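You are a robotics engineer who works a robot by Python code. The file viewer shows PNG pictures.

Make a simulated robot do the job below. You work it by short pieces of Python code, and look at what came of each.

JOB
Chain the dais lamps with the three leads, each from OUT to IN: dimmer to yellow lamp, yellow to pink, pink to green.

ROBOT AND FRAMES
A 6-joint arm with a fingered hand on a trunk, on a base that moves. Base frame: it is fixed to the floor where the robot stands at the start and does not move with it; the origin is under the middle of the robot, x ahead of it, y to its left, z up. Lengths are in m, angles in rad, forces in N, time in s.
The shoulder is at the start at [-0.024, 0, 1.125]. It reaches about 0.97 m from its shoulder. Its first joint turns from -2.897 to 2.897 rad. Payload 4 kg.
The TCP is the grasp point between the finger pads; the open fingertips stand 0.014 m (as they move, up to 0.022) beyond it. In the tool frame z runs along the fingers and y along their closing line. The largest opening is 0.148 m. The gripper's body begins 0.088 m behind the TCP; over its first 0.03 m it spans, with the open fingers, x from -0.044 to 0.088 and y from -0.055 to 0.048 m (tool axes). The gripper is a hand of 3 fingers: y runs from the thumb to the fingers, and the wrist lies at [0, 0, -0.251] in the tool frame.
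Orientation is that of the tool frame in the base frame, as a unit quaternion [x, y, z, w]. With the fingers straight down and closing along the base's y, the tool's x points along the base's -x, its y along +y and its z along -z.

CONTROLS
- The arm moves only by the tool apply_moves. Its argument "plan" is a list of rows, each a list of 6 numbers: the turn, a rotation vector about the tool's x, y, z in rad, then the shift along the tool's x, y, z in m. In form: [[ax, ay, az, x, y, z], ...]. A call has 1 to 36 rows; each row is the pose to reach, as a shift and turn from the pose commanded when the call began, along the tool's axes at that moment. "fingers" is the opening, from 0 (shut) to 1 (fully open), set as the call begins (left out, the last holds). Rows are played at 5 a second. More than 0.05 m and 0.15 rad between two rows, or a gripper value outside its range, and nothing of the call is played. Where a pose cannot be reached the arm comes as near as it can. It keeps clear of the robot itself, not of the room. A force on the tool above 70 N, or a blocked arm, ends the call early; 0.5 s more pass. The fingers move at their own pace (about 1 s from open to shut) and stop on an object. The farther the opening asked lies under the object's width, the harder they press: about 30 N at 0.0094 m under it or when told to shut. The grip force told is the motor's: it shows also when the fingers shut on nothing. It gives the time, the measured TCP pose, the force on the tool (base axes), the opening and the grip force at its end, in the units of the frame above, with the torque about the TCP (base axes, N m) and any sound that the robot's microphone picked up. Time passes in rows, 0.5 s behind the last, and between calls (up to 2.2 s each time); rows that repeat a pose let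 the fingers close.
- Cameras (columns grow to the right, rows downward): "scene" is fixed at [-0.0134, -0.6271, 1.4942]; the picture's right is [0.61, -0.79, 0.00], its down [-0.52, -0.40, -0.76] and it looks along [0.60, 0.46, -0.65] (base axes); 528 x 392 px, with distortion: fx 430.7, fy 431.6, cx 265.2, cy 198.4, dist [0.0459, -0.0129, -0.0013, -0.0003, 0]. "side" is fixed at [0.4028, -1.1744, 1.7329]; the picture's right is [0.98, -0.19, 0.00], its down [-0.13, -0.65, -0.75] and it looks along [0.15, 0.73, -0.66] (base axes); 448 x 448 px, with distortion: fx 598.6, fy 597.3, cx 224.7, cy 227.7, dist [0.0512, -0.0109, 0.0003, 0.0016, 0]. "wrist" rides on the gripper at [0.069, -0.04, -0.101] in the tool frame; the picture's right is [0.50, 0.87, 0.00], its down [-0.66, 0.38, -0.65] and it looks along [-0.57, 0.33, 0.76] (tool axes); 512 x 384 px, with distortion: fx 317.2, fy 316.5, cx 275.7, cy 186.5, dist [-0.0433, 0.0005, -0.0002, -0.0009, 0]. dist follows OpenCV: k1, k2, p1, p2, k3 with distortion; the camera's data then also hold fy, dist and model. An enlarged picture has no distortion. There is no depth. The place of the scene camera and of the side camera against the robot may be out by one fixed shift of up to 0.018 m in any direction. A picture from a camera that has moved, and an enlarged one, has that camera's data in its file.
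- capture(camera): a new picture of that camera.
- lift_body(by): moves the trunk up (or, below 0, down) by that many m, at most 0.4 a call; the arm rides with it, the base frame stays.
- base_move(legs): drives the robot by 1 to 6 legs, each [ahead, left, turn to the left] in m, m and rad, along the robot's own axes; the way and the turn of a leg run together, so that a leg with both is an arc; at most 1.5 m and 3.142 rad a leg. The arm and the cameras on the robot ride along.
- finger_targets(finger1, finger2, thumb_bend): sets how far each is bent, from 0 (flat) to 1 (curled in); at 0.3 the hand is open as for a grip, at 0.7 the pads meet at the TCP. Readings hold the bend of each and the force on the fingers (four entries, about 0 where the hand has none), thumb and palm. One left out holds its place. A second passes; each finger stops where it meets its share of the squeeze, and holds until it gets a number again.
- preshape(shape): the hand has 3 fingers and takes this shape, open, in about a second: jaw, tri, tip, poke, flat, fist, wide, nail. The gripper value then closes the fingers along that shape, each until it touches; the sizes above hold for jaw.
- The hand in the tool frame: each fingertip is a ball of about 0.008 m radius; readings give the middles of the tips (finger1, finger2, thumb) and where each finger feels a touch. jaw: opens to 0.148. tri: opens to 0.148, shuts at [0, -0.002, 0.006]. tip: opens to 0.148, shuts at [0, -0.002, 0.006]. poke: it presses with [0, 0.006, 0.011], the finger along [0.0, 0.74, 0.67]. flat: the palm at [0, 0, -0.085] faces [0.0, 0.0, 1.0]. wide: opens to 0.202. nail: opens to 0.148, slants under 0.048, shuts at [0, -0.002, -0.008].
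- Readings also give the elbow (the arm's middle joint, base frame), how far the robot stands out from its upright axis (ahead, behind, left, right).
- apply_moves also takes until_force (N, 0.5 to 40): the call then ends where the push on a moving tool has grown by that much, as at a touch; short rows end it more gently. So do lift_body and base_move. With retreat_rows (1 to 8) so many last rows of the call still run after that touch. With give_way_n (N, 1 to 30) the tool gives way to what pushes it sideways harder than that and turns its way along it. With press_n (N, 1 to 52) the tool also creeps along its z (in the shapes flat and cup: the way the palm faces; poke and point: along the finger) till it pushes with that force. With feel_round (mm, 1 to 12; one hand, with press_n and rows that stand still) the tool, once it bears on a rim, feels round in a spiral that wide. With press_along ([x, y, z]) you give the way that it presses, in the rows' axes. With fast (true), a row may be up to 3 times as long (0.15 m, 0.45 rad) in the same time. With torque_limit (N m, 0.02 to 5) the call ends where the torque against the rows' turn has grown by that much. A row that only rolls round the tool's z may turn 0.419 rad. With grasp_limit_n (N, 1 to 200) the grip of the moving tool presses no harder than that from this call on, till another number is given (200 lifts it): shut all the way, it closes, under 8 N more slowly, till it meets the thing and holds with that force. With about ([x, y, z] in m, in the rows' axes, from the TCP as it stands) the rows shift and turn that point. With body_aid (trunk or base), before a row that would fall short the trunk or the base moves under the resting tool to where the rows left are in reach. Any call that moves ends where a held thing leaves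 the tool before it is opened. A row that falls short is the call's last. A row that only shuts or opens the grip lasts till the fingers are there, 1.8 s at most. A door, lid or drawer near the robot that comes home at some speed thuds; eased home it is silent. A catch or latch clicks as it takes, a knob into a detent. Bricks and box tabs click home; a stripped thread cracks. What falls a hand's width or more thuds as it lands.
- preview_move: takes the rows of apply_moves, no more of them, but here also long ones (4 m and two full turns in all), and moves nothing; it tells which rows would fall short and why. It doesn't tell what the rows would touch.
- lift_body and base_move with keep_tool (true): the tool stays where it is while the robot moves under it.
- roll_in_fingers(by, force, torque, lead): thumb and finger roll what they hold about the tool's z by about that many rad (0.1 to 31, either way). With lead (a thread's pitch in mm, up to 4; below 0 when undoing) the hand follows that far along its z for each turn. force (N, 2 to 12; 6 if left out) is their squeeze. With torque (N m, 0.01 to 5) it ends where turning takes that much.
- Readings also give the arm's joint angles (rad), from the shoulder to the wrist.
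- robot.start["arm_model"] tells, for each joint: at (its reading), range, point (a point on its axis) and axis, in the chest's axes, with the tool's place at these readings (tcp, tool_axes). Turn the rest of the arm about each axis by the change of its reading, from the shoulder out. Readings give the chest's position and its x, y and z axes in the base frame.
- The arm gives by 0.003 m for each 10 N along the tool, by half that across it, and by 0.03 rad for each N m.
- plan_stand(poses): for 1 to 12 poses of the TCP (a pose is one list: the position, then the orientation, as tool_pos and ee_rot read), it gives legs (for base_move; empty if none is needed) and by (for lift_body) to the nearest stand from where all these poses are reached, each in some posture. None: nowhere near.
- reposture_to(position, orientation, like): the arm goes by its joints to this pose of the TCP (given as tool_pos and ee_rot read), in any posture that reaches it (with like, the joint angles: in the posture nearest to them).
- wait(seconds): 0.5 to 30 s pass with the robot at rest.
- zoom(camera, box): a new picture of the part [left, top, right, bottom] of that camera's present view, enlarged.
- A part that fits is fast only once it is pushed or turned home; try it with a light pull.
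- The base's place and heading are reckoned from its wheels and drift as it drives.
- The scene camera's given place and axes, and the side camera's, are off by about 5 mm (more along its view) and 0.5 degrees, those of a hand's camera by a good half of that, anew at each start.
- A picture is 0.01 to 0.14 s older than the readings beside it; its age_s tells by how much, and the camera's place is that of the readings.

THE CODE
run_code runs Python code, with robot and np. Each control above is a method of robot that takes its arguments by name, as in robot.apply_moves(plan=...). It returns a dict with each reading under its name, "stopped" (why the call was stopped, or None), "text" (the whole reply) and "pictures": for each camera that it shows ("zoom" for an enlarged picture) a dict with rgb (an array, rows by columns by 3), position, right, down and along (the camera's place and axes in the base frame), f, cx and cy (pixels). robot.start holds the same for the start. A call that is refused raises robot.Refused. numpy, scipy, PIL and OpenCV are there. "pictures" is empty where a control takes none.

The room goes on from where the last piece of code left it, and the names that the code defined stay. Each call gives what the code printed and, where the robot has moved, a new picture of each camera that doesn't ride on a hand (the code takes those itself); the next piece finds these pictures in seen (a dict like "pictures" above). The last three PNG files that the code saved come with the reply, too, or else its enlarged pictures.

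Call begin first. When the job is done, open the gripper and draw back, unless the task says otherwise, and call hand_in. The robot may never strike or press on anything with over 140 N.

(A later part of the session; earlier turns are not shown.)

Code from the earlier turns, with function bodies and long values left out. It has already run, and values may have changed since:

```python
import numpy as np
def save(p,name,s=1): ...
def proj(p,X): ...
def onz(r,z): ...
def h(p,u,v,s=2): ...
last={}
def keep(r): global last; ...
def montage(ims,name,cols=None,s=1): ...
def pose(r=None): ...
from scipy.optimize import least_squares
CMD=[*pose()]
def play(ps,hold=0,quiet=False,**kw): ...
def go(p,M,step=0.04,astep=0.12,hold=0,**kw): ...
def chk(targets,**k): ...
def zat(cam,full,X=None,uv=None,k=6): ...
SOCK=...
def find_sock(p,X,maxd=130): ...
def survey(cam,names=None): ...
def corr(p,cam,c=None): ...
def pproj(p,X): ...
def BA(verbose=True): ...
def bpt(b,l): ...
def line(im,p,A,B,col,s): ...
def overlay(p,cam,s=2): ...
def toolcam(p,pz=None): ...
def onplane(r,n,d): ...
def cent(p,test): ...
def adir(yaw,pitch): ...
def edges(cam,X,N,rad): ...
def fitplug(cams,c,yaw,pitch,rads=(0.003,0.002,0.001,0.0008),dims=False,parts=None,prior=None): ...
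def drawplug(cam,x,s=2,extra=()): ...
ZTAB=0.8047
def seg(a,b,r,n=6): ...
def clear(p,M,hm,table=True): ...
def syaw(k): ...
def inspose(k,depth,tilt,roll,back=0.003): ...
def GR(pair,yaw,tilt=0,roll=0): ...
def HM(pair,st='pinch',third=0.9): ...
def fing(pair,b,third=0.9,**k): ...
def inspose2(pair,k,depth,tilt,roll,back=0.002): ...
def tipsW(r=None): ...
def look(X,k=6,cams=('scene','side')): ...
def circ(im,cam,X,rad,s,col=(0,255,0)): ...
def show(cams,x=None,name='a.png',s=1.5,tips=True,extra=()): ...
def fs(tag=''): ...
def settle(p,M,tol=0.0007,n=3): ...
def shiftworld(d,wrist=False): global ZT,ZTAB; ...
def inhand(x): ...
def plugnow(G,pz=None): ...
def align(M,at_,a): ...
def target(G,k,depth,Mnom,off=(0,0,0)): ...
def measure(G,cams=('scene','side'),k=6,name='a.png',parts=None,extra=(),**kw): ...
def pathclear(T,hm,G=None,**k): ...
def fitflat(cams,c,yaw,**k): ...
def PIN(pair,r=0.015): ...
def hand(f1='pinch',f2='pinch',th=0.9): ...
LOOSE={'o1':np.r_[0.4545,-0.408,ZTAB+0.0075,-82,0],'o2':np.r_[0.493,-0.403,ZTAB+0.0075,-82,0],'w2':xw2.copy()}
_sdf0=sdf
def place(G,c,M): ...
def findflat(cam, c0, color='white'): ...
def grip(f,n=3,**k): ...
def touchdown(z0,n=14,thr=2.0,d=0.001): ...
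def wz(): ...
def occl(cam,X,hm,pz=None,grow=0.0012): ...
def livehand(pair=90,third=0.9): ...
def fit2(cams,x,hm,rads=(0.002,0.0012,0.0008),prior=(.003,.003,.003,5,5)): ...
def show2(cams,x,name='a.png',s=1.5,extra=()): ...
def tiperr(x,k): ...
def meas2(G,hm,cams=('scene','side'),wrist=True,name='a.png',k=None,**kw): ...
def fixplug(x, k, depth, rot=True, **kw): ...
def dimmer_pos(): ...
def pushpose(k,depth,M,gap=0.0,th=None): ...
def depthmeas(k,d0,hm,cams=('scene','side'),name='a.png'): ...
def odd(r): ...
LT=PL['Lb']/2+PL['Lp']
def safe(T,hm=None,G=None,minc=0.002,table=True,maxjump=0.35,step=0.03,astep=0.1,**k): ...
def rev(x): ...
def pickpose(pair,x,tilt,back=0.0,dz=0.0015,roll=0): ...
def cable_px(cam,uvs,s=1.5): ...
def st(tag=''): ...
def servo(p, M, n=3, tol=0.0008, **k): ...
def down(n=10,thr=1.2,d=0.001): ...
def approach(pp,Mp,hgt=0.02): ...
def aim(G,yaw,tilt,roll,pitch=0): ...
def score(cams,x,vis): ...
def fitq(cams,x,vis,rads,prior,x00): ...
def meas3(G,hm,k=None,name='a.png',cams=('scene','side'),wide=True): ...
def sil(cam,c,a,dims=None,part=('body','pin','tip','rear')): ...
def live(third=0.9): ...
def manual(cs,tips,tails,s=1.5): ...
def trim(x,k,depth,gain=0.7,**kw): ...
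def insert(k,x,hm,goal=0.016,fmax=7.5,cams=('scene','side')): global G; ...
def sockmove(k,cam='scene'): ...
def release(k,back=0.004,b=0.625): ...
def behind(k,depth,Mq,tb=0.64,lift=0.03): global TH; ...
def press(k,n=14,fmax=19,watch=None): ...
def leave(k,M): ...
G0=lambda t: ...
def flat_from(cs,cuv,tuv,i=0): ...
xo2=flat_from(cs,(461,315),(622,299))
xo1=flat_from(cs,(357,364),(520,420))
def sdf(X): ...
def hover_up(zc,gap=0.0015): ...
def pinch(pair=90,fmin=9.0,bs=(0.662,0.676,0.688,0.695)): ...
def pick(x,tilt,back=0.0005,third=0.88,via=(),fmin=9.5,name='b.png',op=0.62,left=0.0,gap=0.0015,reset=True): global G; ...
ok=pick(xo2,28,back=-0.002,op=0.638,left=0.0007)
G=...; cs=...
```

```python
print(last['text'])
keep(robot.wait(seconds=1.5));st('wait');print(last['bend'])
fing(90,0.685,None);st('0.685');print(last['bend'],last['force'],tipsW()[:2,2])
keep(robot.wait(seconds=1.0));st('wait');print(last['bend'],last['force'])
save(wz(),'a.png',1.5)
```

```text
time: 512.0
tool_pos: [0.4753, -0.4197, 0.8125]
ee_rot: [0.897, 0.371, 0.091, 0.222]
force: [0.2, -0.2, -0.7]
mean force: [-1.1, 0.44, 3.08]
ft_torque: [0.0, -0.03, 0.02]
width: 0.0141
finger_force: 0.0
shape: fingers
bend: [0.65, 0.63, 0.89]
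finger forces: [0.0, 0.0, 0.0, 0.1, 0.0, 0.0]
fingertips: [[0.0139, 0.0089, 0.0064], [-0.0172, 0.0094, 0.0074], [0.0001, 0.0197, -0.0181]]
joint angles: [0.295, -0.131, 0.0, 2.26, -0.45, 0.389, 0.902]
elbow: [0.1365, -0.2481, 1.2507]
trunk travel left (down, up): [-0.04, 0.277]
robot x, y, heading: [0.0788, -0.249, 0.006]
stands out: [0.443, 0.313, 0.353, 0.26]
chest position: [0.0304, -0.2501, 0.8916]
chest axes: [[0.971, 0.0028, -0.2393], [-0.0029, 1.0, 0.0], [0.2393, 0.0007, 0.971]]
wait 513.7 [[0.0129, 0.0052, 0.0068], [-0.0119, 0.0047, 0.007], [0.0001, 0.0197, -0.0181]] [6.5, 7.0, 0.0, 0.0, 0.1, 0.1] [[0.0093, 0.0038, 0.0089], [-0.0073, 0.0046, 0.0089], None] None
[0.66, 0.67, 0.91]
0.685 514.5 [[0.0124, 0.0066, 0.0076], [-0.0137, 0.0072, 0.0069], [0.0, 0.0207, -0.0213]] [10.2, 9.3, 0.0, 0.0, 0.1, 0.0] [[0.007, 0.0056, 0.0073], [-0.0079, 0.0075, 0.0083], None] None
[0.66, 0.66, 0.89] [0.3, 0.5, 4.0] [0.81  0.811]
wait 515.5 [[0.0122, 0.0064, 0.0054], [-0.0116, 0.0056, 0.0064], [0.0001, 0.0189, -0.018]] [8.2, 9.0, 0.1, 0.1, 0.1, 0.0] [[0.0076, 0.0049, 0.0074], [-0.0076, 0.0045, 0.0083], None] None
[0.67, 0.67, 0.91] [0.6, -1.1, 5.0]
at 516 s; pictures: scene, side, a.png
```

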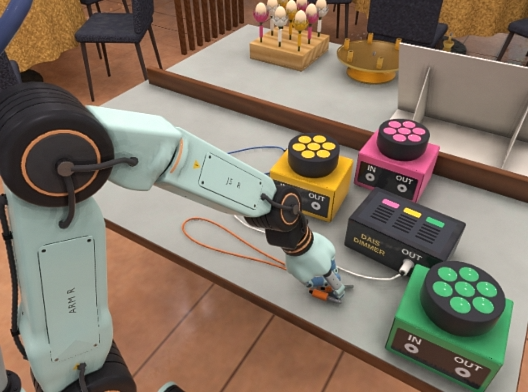

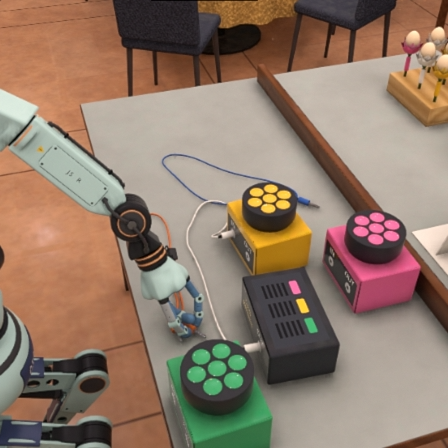

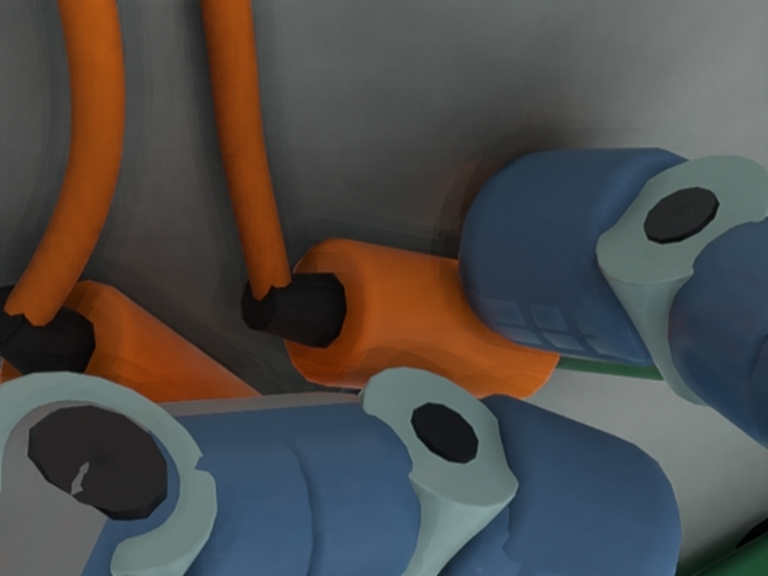

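```python
def lifted(x,Mp,back):
    global G
    go(CMD[0]+[0,0,0.011],CMD[1],step=0.002,hold=1,quiet=True);st('lift')
    if last['stopped'] or not last.get('touch') or None in last['touch'][:2]: return False
    t=np.array(last['touch'][:2]);tp=np.array(last['fingertips'][:2]);a0=Mp.T@adir(x[3],0);n0=np.array([0,-a0[2],a0[1]])
    print('contact offset mm (out +)',((t-tp)@n0*1000).round(1))
    d=t[0]-t[1];d/=np.linalg.norm(d);a1=a0-d*(a0@d);G=(t.mean(0)+a0*back,a1/np.linalg.norm(a1));return True
if lifted(xo2,pickpose(90,xo2,28)[1],-0.002):
    hm=live();x,cs=meas3(G,hm);G=inhand(x);print(G)
```

```text
lift 517.0 [[0.013, 0.0037, 0.0056], [-0.0119, 0.0038, 0.0062], [0.0001, 0.0189, -0.018]] [7.9, 8.0, 0.1, 0.0, 0.1, 0.0] [[0.0082, 0.0038, 0.0078], [-0.0069, 0.0041, 0.0082], None] None
contact offset mm (out +) [1.9 1.6]
plug [  0.4788  -0.4208   0.8176 -48.5894  -0.6802] inl 77/88 [37, 27, 24]
(array([ 0.0023, -0.    ,  0.0061]), array([-0.061 ,  0.8767,  0.4772]))
at 517 s; pictures: scene, side, a.png
```

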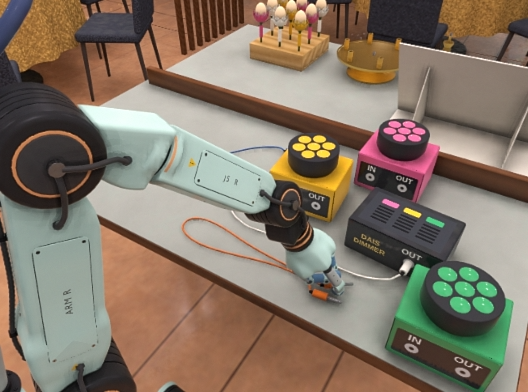

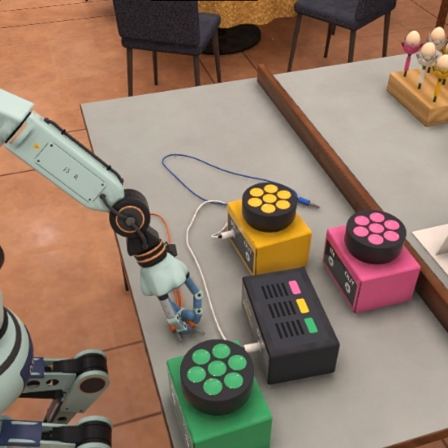

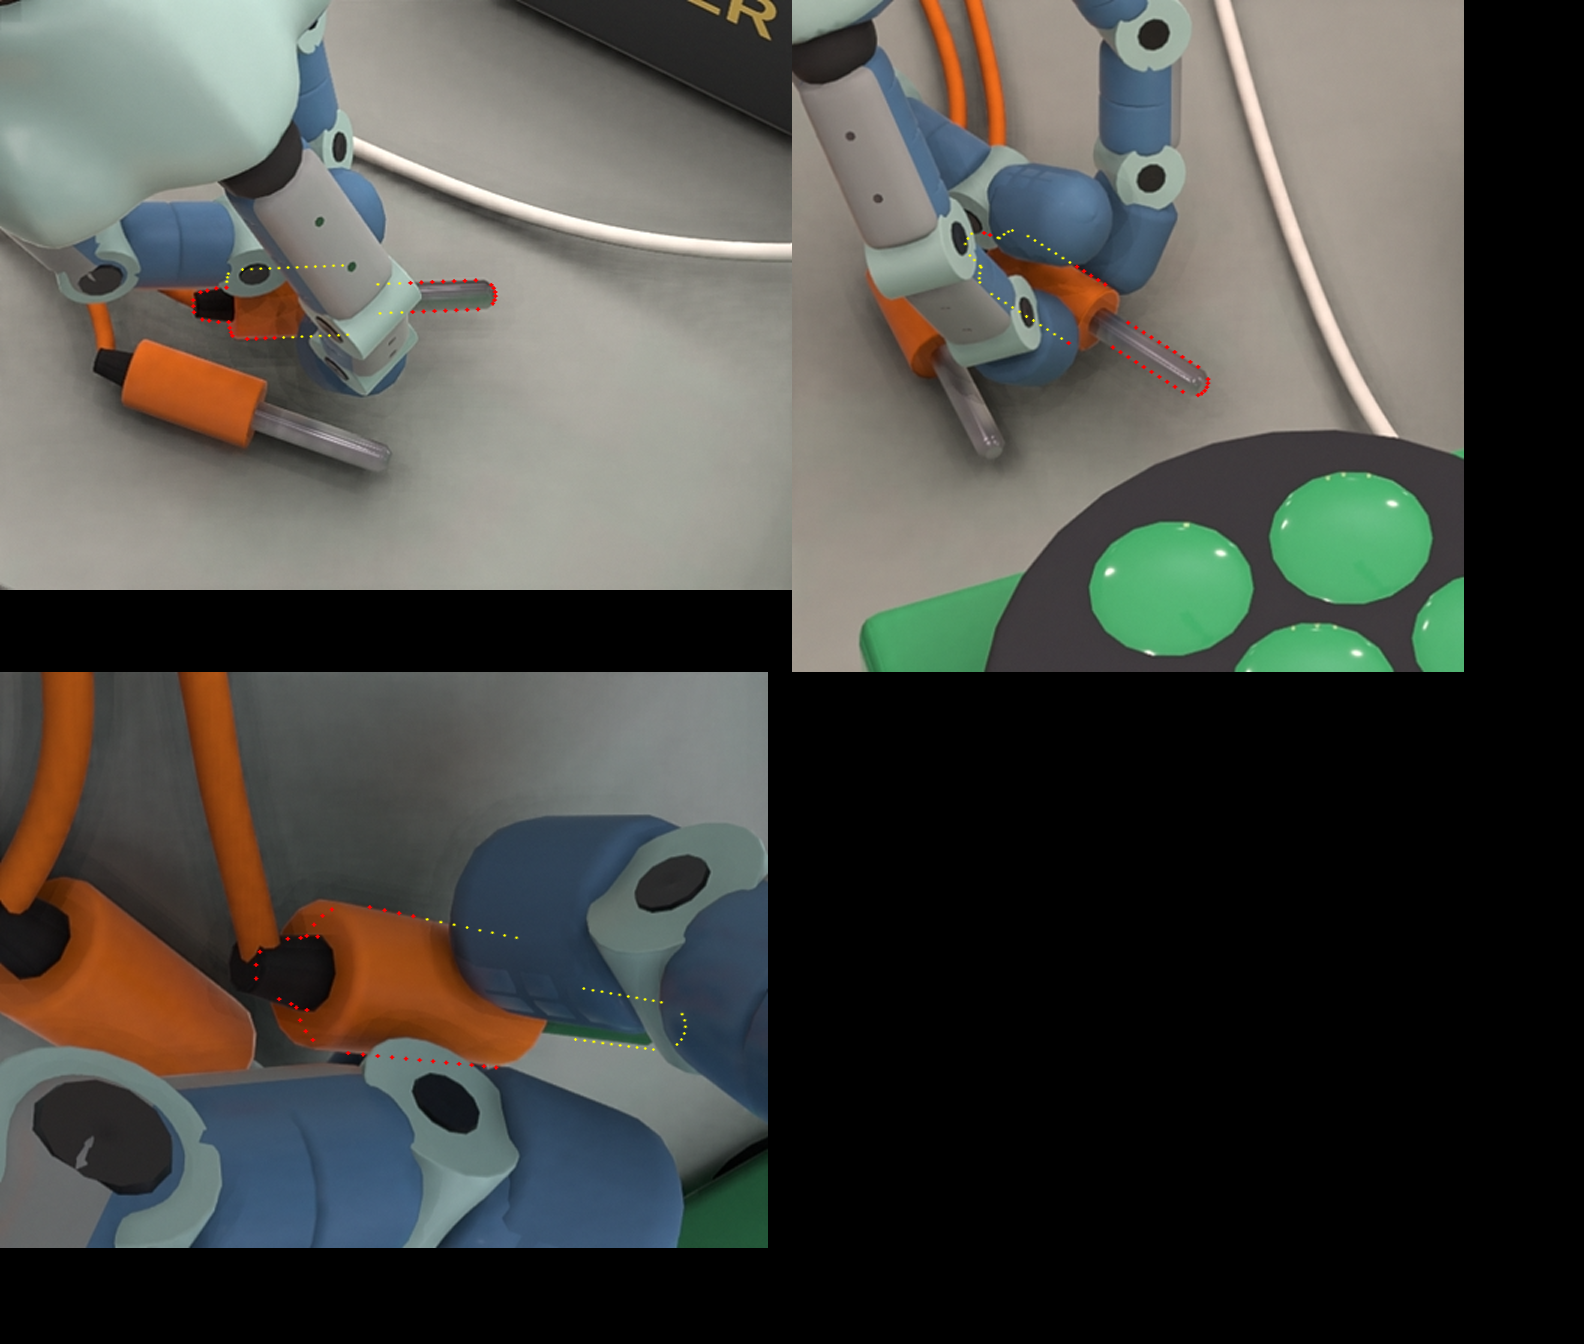

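```python
k='yOUT';a=adir(syaw(k),0)
T2=[place(G,[0.495,-0.40,ZTAB+0.021],aim(G,-40,28,0)),place(G,[0.53,-0.345,ZTAB+0.021],aim(G,-15,28,6)),target(G,k,-0.02,GR(90,syaw(k),28,12),(0,0,-0.02)),target(G,k,-0.006,GR(90,syaw(k),28,12))]
chk(T2,step=0.005,astep=0.035);W0=[wz()]
for t_ in T2:
    r=safe([t_],hm,G,step=0.005,astep=0.03,quiet=True,hold=1,minc=0.0);st();W0.append(wz())
    if r is None or r['stopped']: break
montage(W0,'b.png',3)
if r and not r['stopped']:
    hm=live();x,cs=meas3(G,hm,k);G=inhand(x);print(G)
```

```text
chk err 0.0000 jump 0.05 min|j6| 0.32 [ 0.1  -0.08  0.    2.07  0.02  0.39 -0.41]
chk err 0.0000 jump 0.03 min|j6| 0.38 [ 0.27 -0.16  0.    2.24 -0.33  0.38  0.67]
path clearance (np.float64(0.006), 'plug', 'o1', array([ 0.478, -0.418,  0.823]))
 518.7 [[0.013, 0.0037, 0.0056], [-0.0119, 0.0038, 0.0062], [0.0001, 0.0189, -0.018]] [7.8, 8.0, 0.1, 0.0, 0.0, 0.0] [[0.0078, 0.0033, 0.0086], [-0.0067, 0.004, 0.0081], None] None
chk err 0.0000 jump 0.03 min|j6| 0.35 [ 0.16 -0.13  0.    2.2  -0.23  0.35  0.22]
path clearance (np.float64(0.013), 'f1d', 'table', array([ 0.527, -0.346,  0.828]))
 522.2 [[0.013, 0.0037, 0.0056], [-0.0119, 0.0038, 0.0062], [0.0001, 0.0189, -0.018]] [7.8, 7.8, 0.1, 0.0, 0.0, 0.0] [[0.0082, 0.0021, 0.008], [-0.007, 0.0041, 0.0084], None] None
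chk err 0.0000 jump 0.05 min|j6| 0.32 [ 0.11 -0.08  0.    2.14  0.04  0.32 -0.44]
path clearance (np.float64(0.0131), 'f1d', 'table', array([ 0.529, -0.343,  0.828]))
 525.8 [[0.013, 0.0037, 0.0056], [-0.0119, 0.0038, 0.0062], [0.0001, 0.0189, -0.018]] [7.8, 7.9, 0.0, 0.0, 0.0, 0.1] [[0.0083, 0.0031, 0.0077], [-0.0076, 0.0037, 0.0075], None] None
chk err 0.0000 jump 0.02 min|j6| 0.33 [ 0.1  -0.08  0.    2.07  0.02  0.39 -0.41]
path clearance (np.float64(0.006), 'plug', 'y', array([ 0.578, -0.297,  0.85 ]))
 527.3 [[0.013, 0.0037, 0.0056], [-0.0119, 0.0038, 0.0062], [0.0001, 0.0189, -0.018]] [7.8, 7.9, 0.0, 0.1, 0.0, 0.0] [[0.0079, 0.0026, 0.0078], [-0.0074, 0.0037, 0.0079], None] None
plug [ 0.5807 -0.2946  0.843  12.0917 -1.4074] inl 73/86 [14, 46, 26]
tip depth/left/up mm [-5.2216  0.8753 -2.2822] dyaw 1.0 pitch -1.4
(array([0.0007, 0.0006, 0.0086]), array([-0.0367,  0.8691,  0.4933]))
at 527 s; pictures: scene, side, b.png, a.png
```

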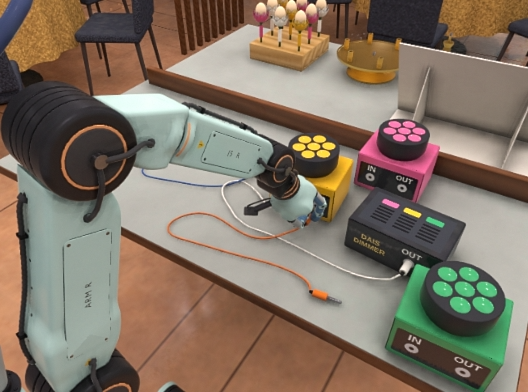

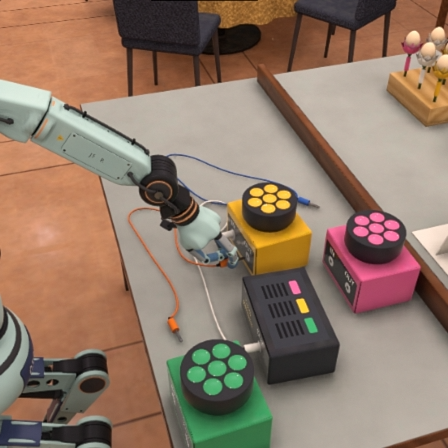

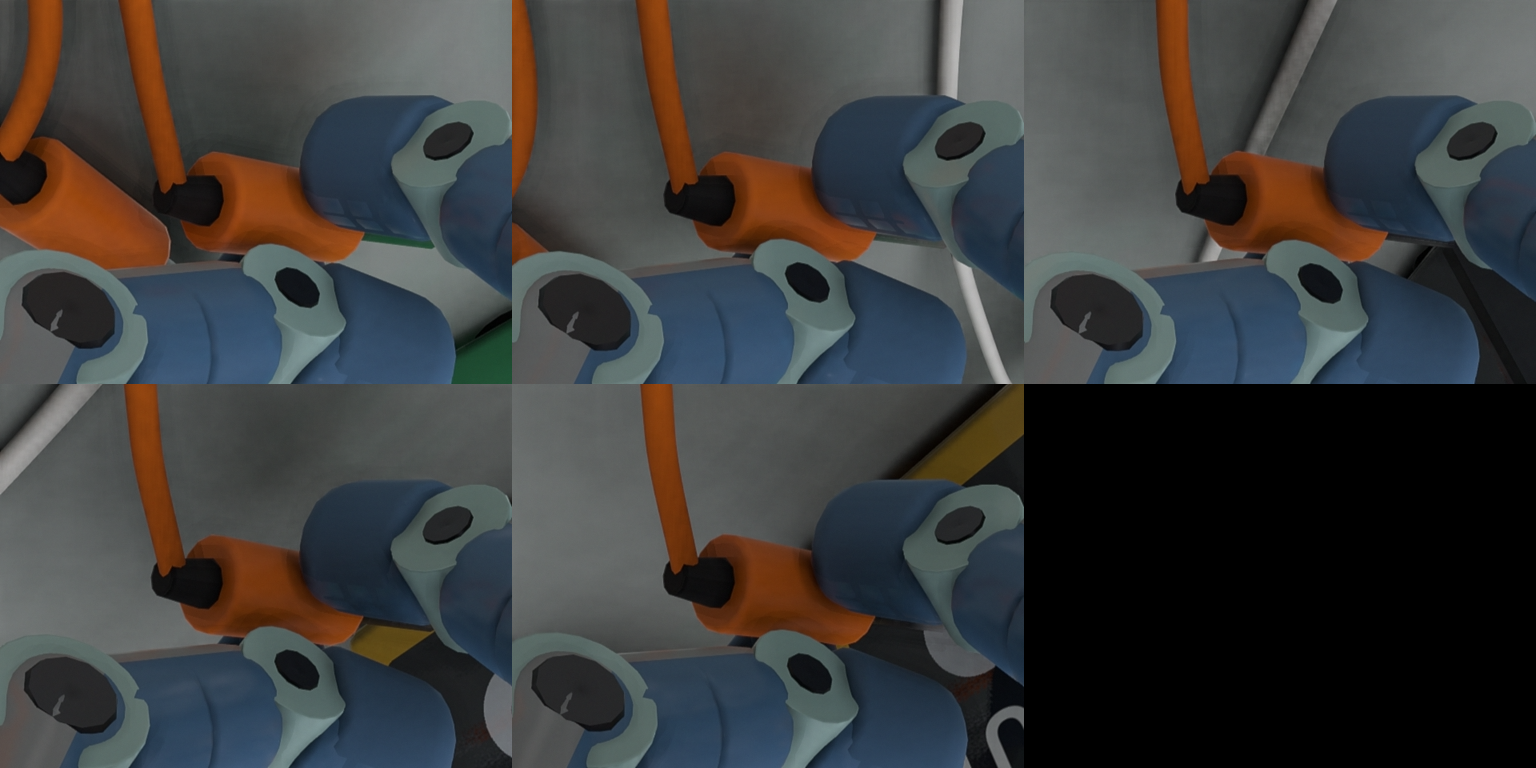

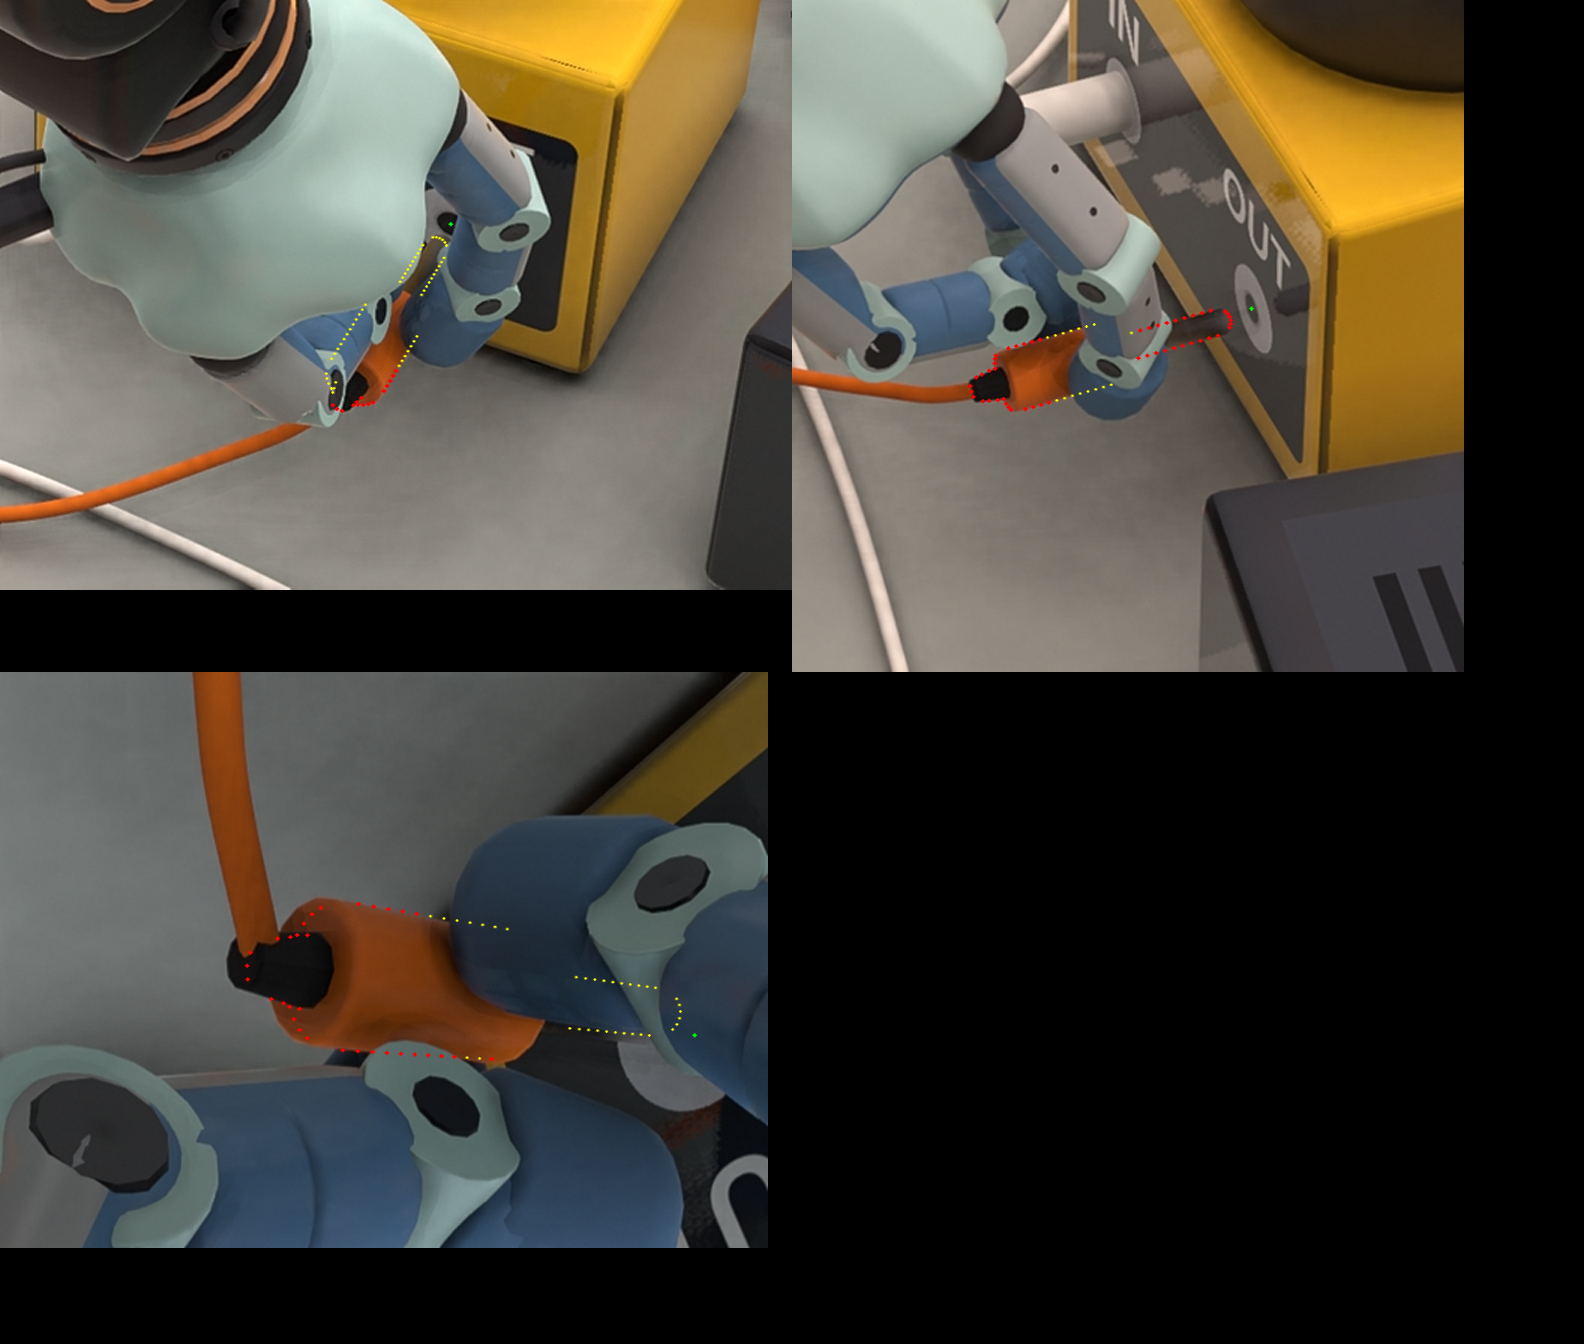

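```python
def fit2(cams,x,hm,rads=(0.002,0.0012,0.0008),prior=(.003,.003,.003,5,5)):
    x=np.r_[np.array(x,float),0,0];x00=x.copy();pr=np.r_[prior,0.0007,0.0007]
    isw=[np.linalg.norm(cm['position']-x[:3])<0.4 for cm in cams]
    def cc(cm,w,x): return x[:3]+(cm['right']*x[5]+cm['down']*x[6] if w else 0)
    for rad in rads:
        E=[]
        for cm,w in zip(cams,isw):
            X,N=sil(cm,cc(cm,w,x),adir(*x[3:5]));t,nn,ok,sc=edges(cm,X,N,rad);vis=occl(cm,X,hm,grow=0.0005 if w else -0.0012);cm['vis']=vis;E.append((t,nn,ok&vis,sc))
        def f(x):
            out=[(((proj(cm,sil(cm,cc(cm,w,x),adir(*x[3:5]))[0])-t)*nn).sum(1)/sc*1000)[ok] for cm,w,(t,nn,ok,sc) in zip(cams,isw,E)]
            return np.concatenate(out+[0.3*(x-x00)/pr])
        s=least_squares(f,x,loss='cauchy',f_scale=max(0.2,rad*200),x_scale=[1e-3]*3+[1,1,1e-3,1e-3]);x=s.x
    print('plug',x[:5],'woff',(x[5:]*1000).round(1),'inl %d/%d'%((np.abs(s.fun[:-7])<.35).sum(),len(s.fun)-7),[int(e[2].sum()) for e in E]);return x[:5]
x=fit2(cs,x,hm);tiperr(x,k);G=inhand(x)
fixplug(x,k,-0.003);x,cs=meas3(G,hm,k,wide=False,name='b.png');G=inhand(x)
x=insert(k,x,hm)
```

```text
plug [ 0.5807 -0.2947  0.8431 11.6337 -0.9701] woff [-1.8 -0.4] inl 84/99 [19, 50, 30]
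tip depth/left/up mm [-5.2667  0.3667 -1.7672] dyaw 0.5 pitch -1.0
plug [ 0.5828 -0.2954  0.8448 10.4467  0.7682] woff [-1.6 -0.1] inl 96/111 [30, 51, 30]
tip depth/left/up mm [-3.3455 -1.5554  1.2845] dyaw -0.6 pitch 0.8
tip depth/left/up mm [-3.3455 -1.5554  1.2845] dyaw -0.6 pitch 0.8
tip depth/left/up mm [-3.3455 -1.5554  1.2845] dyaw -0.6 pitch 0.8
plug [ 0.5848 -0.2946  0.8443 11.5007 -0.3815] woff [-1.9  0.1] inl 97/107 [20, 51, 36]
tip depth/left/up mm [-1.2761 -0.391  -0.1945] dyaw 0.4 pitch -0.4
tip depth/left/up mm [-1.2761 -0.391  -0.1945] dyaw 0.4 pitch -0.4
tip depth/left/up mm [-1.2761 -0.391  -0.1945] dyaw 0.4 pitch -0.4
plug [ 0.5908 -0.2915  0.8441 10.1726 -0.2335] woff [-1.2 -0.1] inl 81/92 [20, 44, 28]
tip depth/left/up mm [ 5.2204  0.4455 -0.223 ] dyaw -0.9 pitch -0.2
entered? [-1.1, 0.8, -0.4] None
tip depth/left/up mm [ 5.2204  0.4455 -0.223 ] dyaw -0.9 pitch -0.2
F [-0.24, 0.13, 0.03] {}
 531.2 [[0.013, 0.0037, 0.0056], [-0.0119, 0.0038, 0.0062], [0.0001, 0.0189, -0.018]] [7.8, 7.9, 0.0, 0.1, 0.0, 0.0] [[0.0084, 0.0021, 0.0075], [-0.0071, 0.0025, 0.0086], None] None
plug [ 0.5945 -0.2913  0.844  11.0902 -0.5166] woff [-1.6 -1.2] inl 85/92 [18, 42, 32]
tip depth/left/up mm [ 8.8826  0.683  -0.5939] dyaw 0.0 pitch -0.5
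tip depth/left/up mm [ 8.8826  0.683  -0.5939] dyaw 0.0 pitch -0.5
F [-1.63, -0.58, 0.0] {}
 532.0 [[0.0129, 0.0035, 0.0064], [-0.0116, 0.0024, 0.0059], [0.0001, 0.0189, -0.018]] [8.0, 7.9, 0.0, 0.0, 0.1, 0.0] [[0.0084, 0.0013, 0.0071], [-0.0058, 0.0027, 0.0086], None] None
plug [ 0.5963 -0.292   0.844  11.7055 -0.0112] woff [-0.1 -0.5] inl 73/86 [18, 41, 27]
tip depth/left/up mm [10.5861  0.1303 -0.1472] dyaw 0.6 pitch -0.0
tip depth/left/up mm [10.5861  0.1303 -0.1472] dyaw 0.6 pitch -0.0
F [-4.23, -0.32, 0.21] {}
 532.9 [[0.0127, 0.0026, 0.0057], [-0.0123, 0.0024, 0.0064], [0.0001, 0.0189, -0.018]] [8.2, 8.2, 0.0, 0.0, 0.0, 0.0] [[0.0079, 0.0008, 0.007], [-0.0062, 0.0008, 0.0068], None] None
plug [ 0.5978 -0.291   0.844  10.7512  0.4036] woff [-0.4 -0.7] inl 75/90 [21, 40, 29]
tip depth/left/up mm [12.1805  0.0762  0.1775] dyaw -0.3 pitch 0.4
tip depth/left/up mm [12.1805  0.0762  0.1775] dyaw -0.3 pitch 0.4
F [-4.48, -0.22, 1.01] {}
 533.8 [[0.0127, 0.0026, 0.0057], [-0.012, 0.0001, 0.0057], [0.0001, 0.0189, -0.018]] [8.7, 8.6, 0.0, 0.0, 0.0, 0.1] [[0.0079, 0.0006, 0.0071], [-0.0071, 0.0008, 0.0071], None] None
plug [ 0.6003 -0.2907  0.8433 10.914   2.4976] woff [ 0.1 -0.3] inl 69/83 [18, 37, 28]
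tip depth/left/up mm [14.7034  0.0166  1.0974] dyaw -0.2 pitch 2.5
tip depth/left/up mm [14.7034  0.0166  1.0974] dyaw -0.2 pitch 2.5
F [-3.9, -0.07, 0.57] {}
 534.7 [[0.0127, 0.0026, 0.0057], [-0.012, 0.0001, 0.0057], [0.0001, 0.0189, -0.018]] [8.7, 8.3, 0.0, 0.0, 0.0, 0.1] [[0.0076, 0.0009, 0.0079], [-0.0058, 0.0005, 0.0067], None] None
plug [ 0.6034 -0.2902  0.8436 12.1586  0.8683] woff [-1. -1.] inl 77/89 [21, 34, 34]
tip depth/left/up mm [17.8878  0.8789  0.0672] dyaw 1.1 pitch 0.9
tip depth/left/up mm [17.8878  0.8789  0.0672] dyaw 1.1 pitch 0.9
at 535 s; pictures: scene, side, b.png, a.png
```

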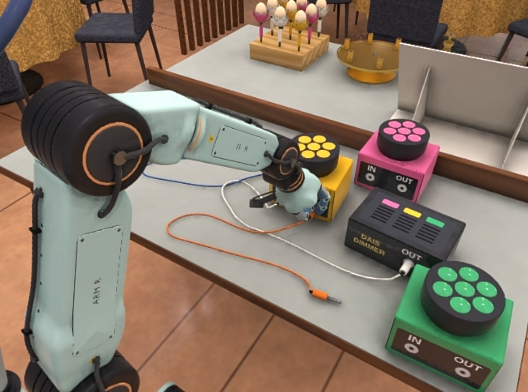

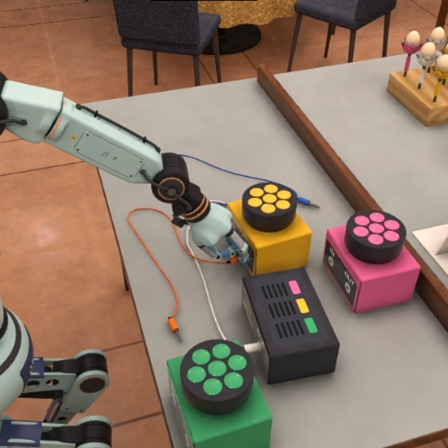

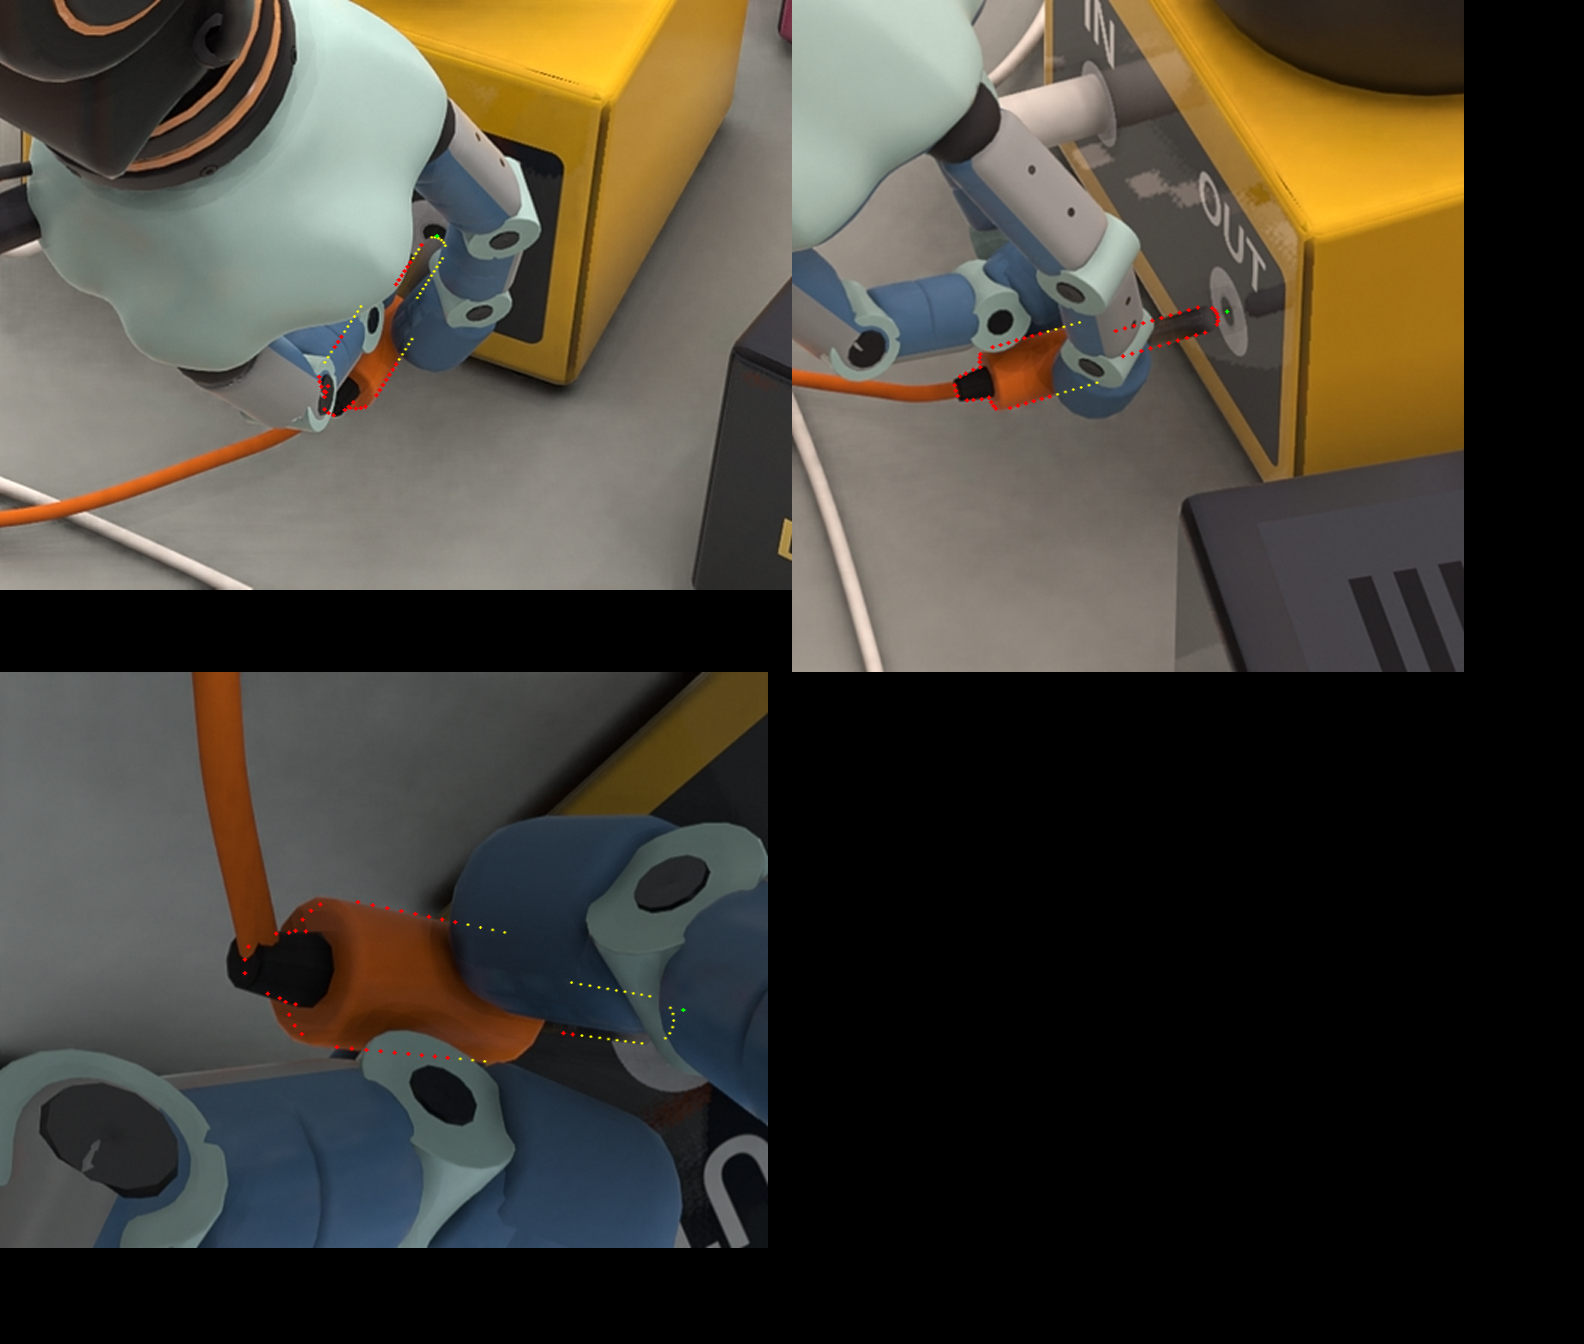

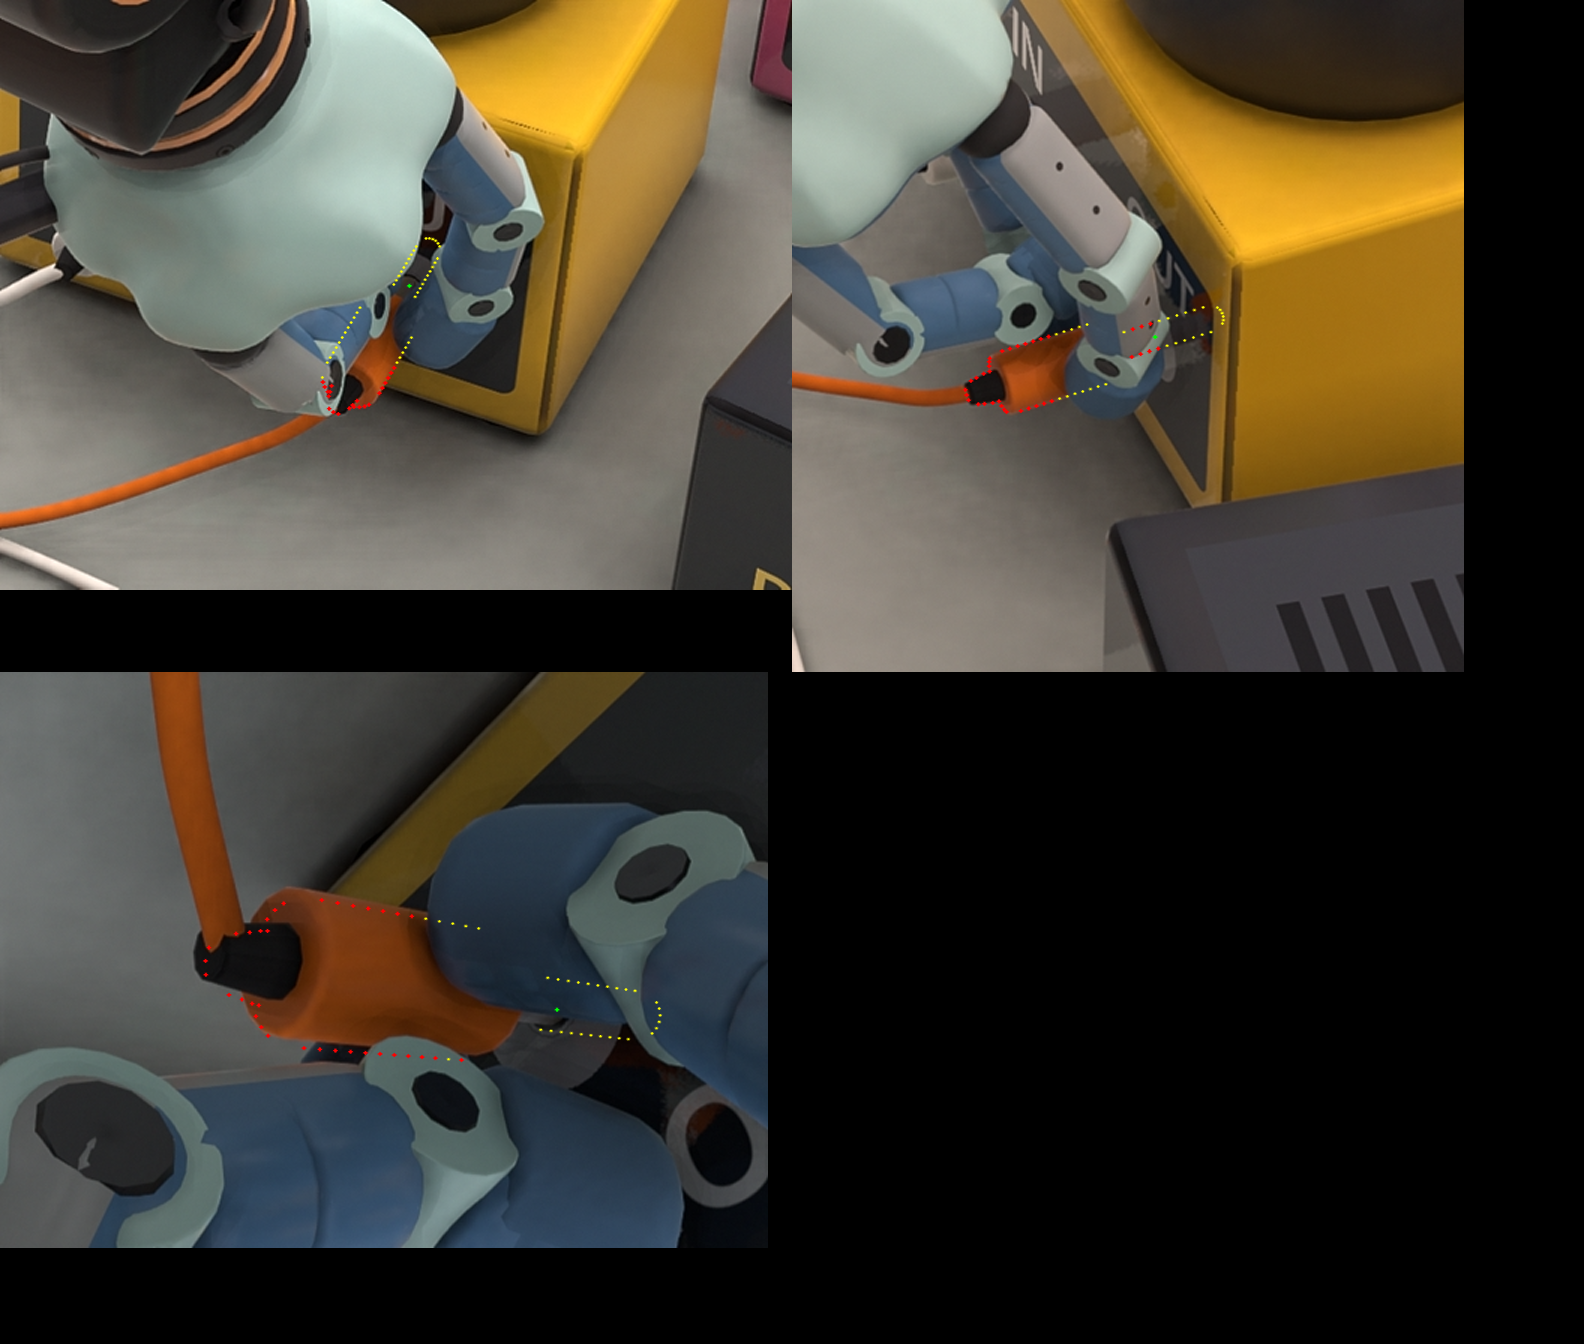

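```python
import inspect
print(pose())
```

```text
(array([ 0.6023, -0.2892,  0.8516]), array([[-0.2347,  0.8254,  0.5134],
       [ 0.9489,  0.3093, -0.0635],
       [-0.2112,  0.4722, -0.8558]]))
at 535 s; pictures: none, as the robot has not moved
```

```python
k='yOUT'
release(k)
cs=look(SOCK[k]-adir(syaw(k),0)*0.02)+[corr(wz(),'wrist')]
x=np.r_[SOCK[k]+adir(syaw(k),0)*(0.017-LT),syaw(k),0]
x=fit2(cs,x,HM(90,'open'),rads=(0.002,0.0012,0.0008));tiperr(x,k);show2(cs,x,'a.png')
```

```text
[1.22, 0.73, -0.33]
released 536.9 [[0.0208, 0.0123, 0.0061], [-0.0198, 0.0115, 0.0054], [-0.0008, 0.0194, -0.0192]] [0.0, 0.1, 0.0, 0.0, 0.0, 0.0] None None
plug [ 0.6033 -0.2903  0.8445 10.9792 -0.3285] woff [-2.4 -1. ] inl 115/123 [34, 40, 49]
tip depth/left/up mm [17.7822 -0.1179  0.086 ] dyaw -0.1 pitch -0.3
at 537 s; pictures: scene, side, a.png
```

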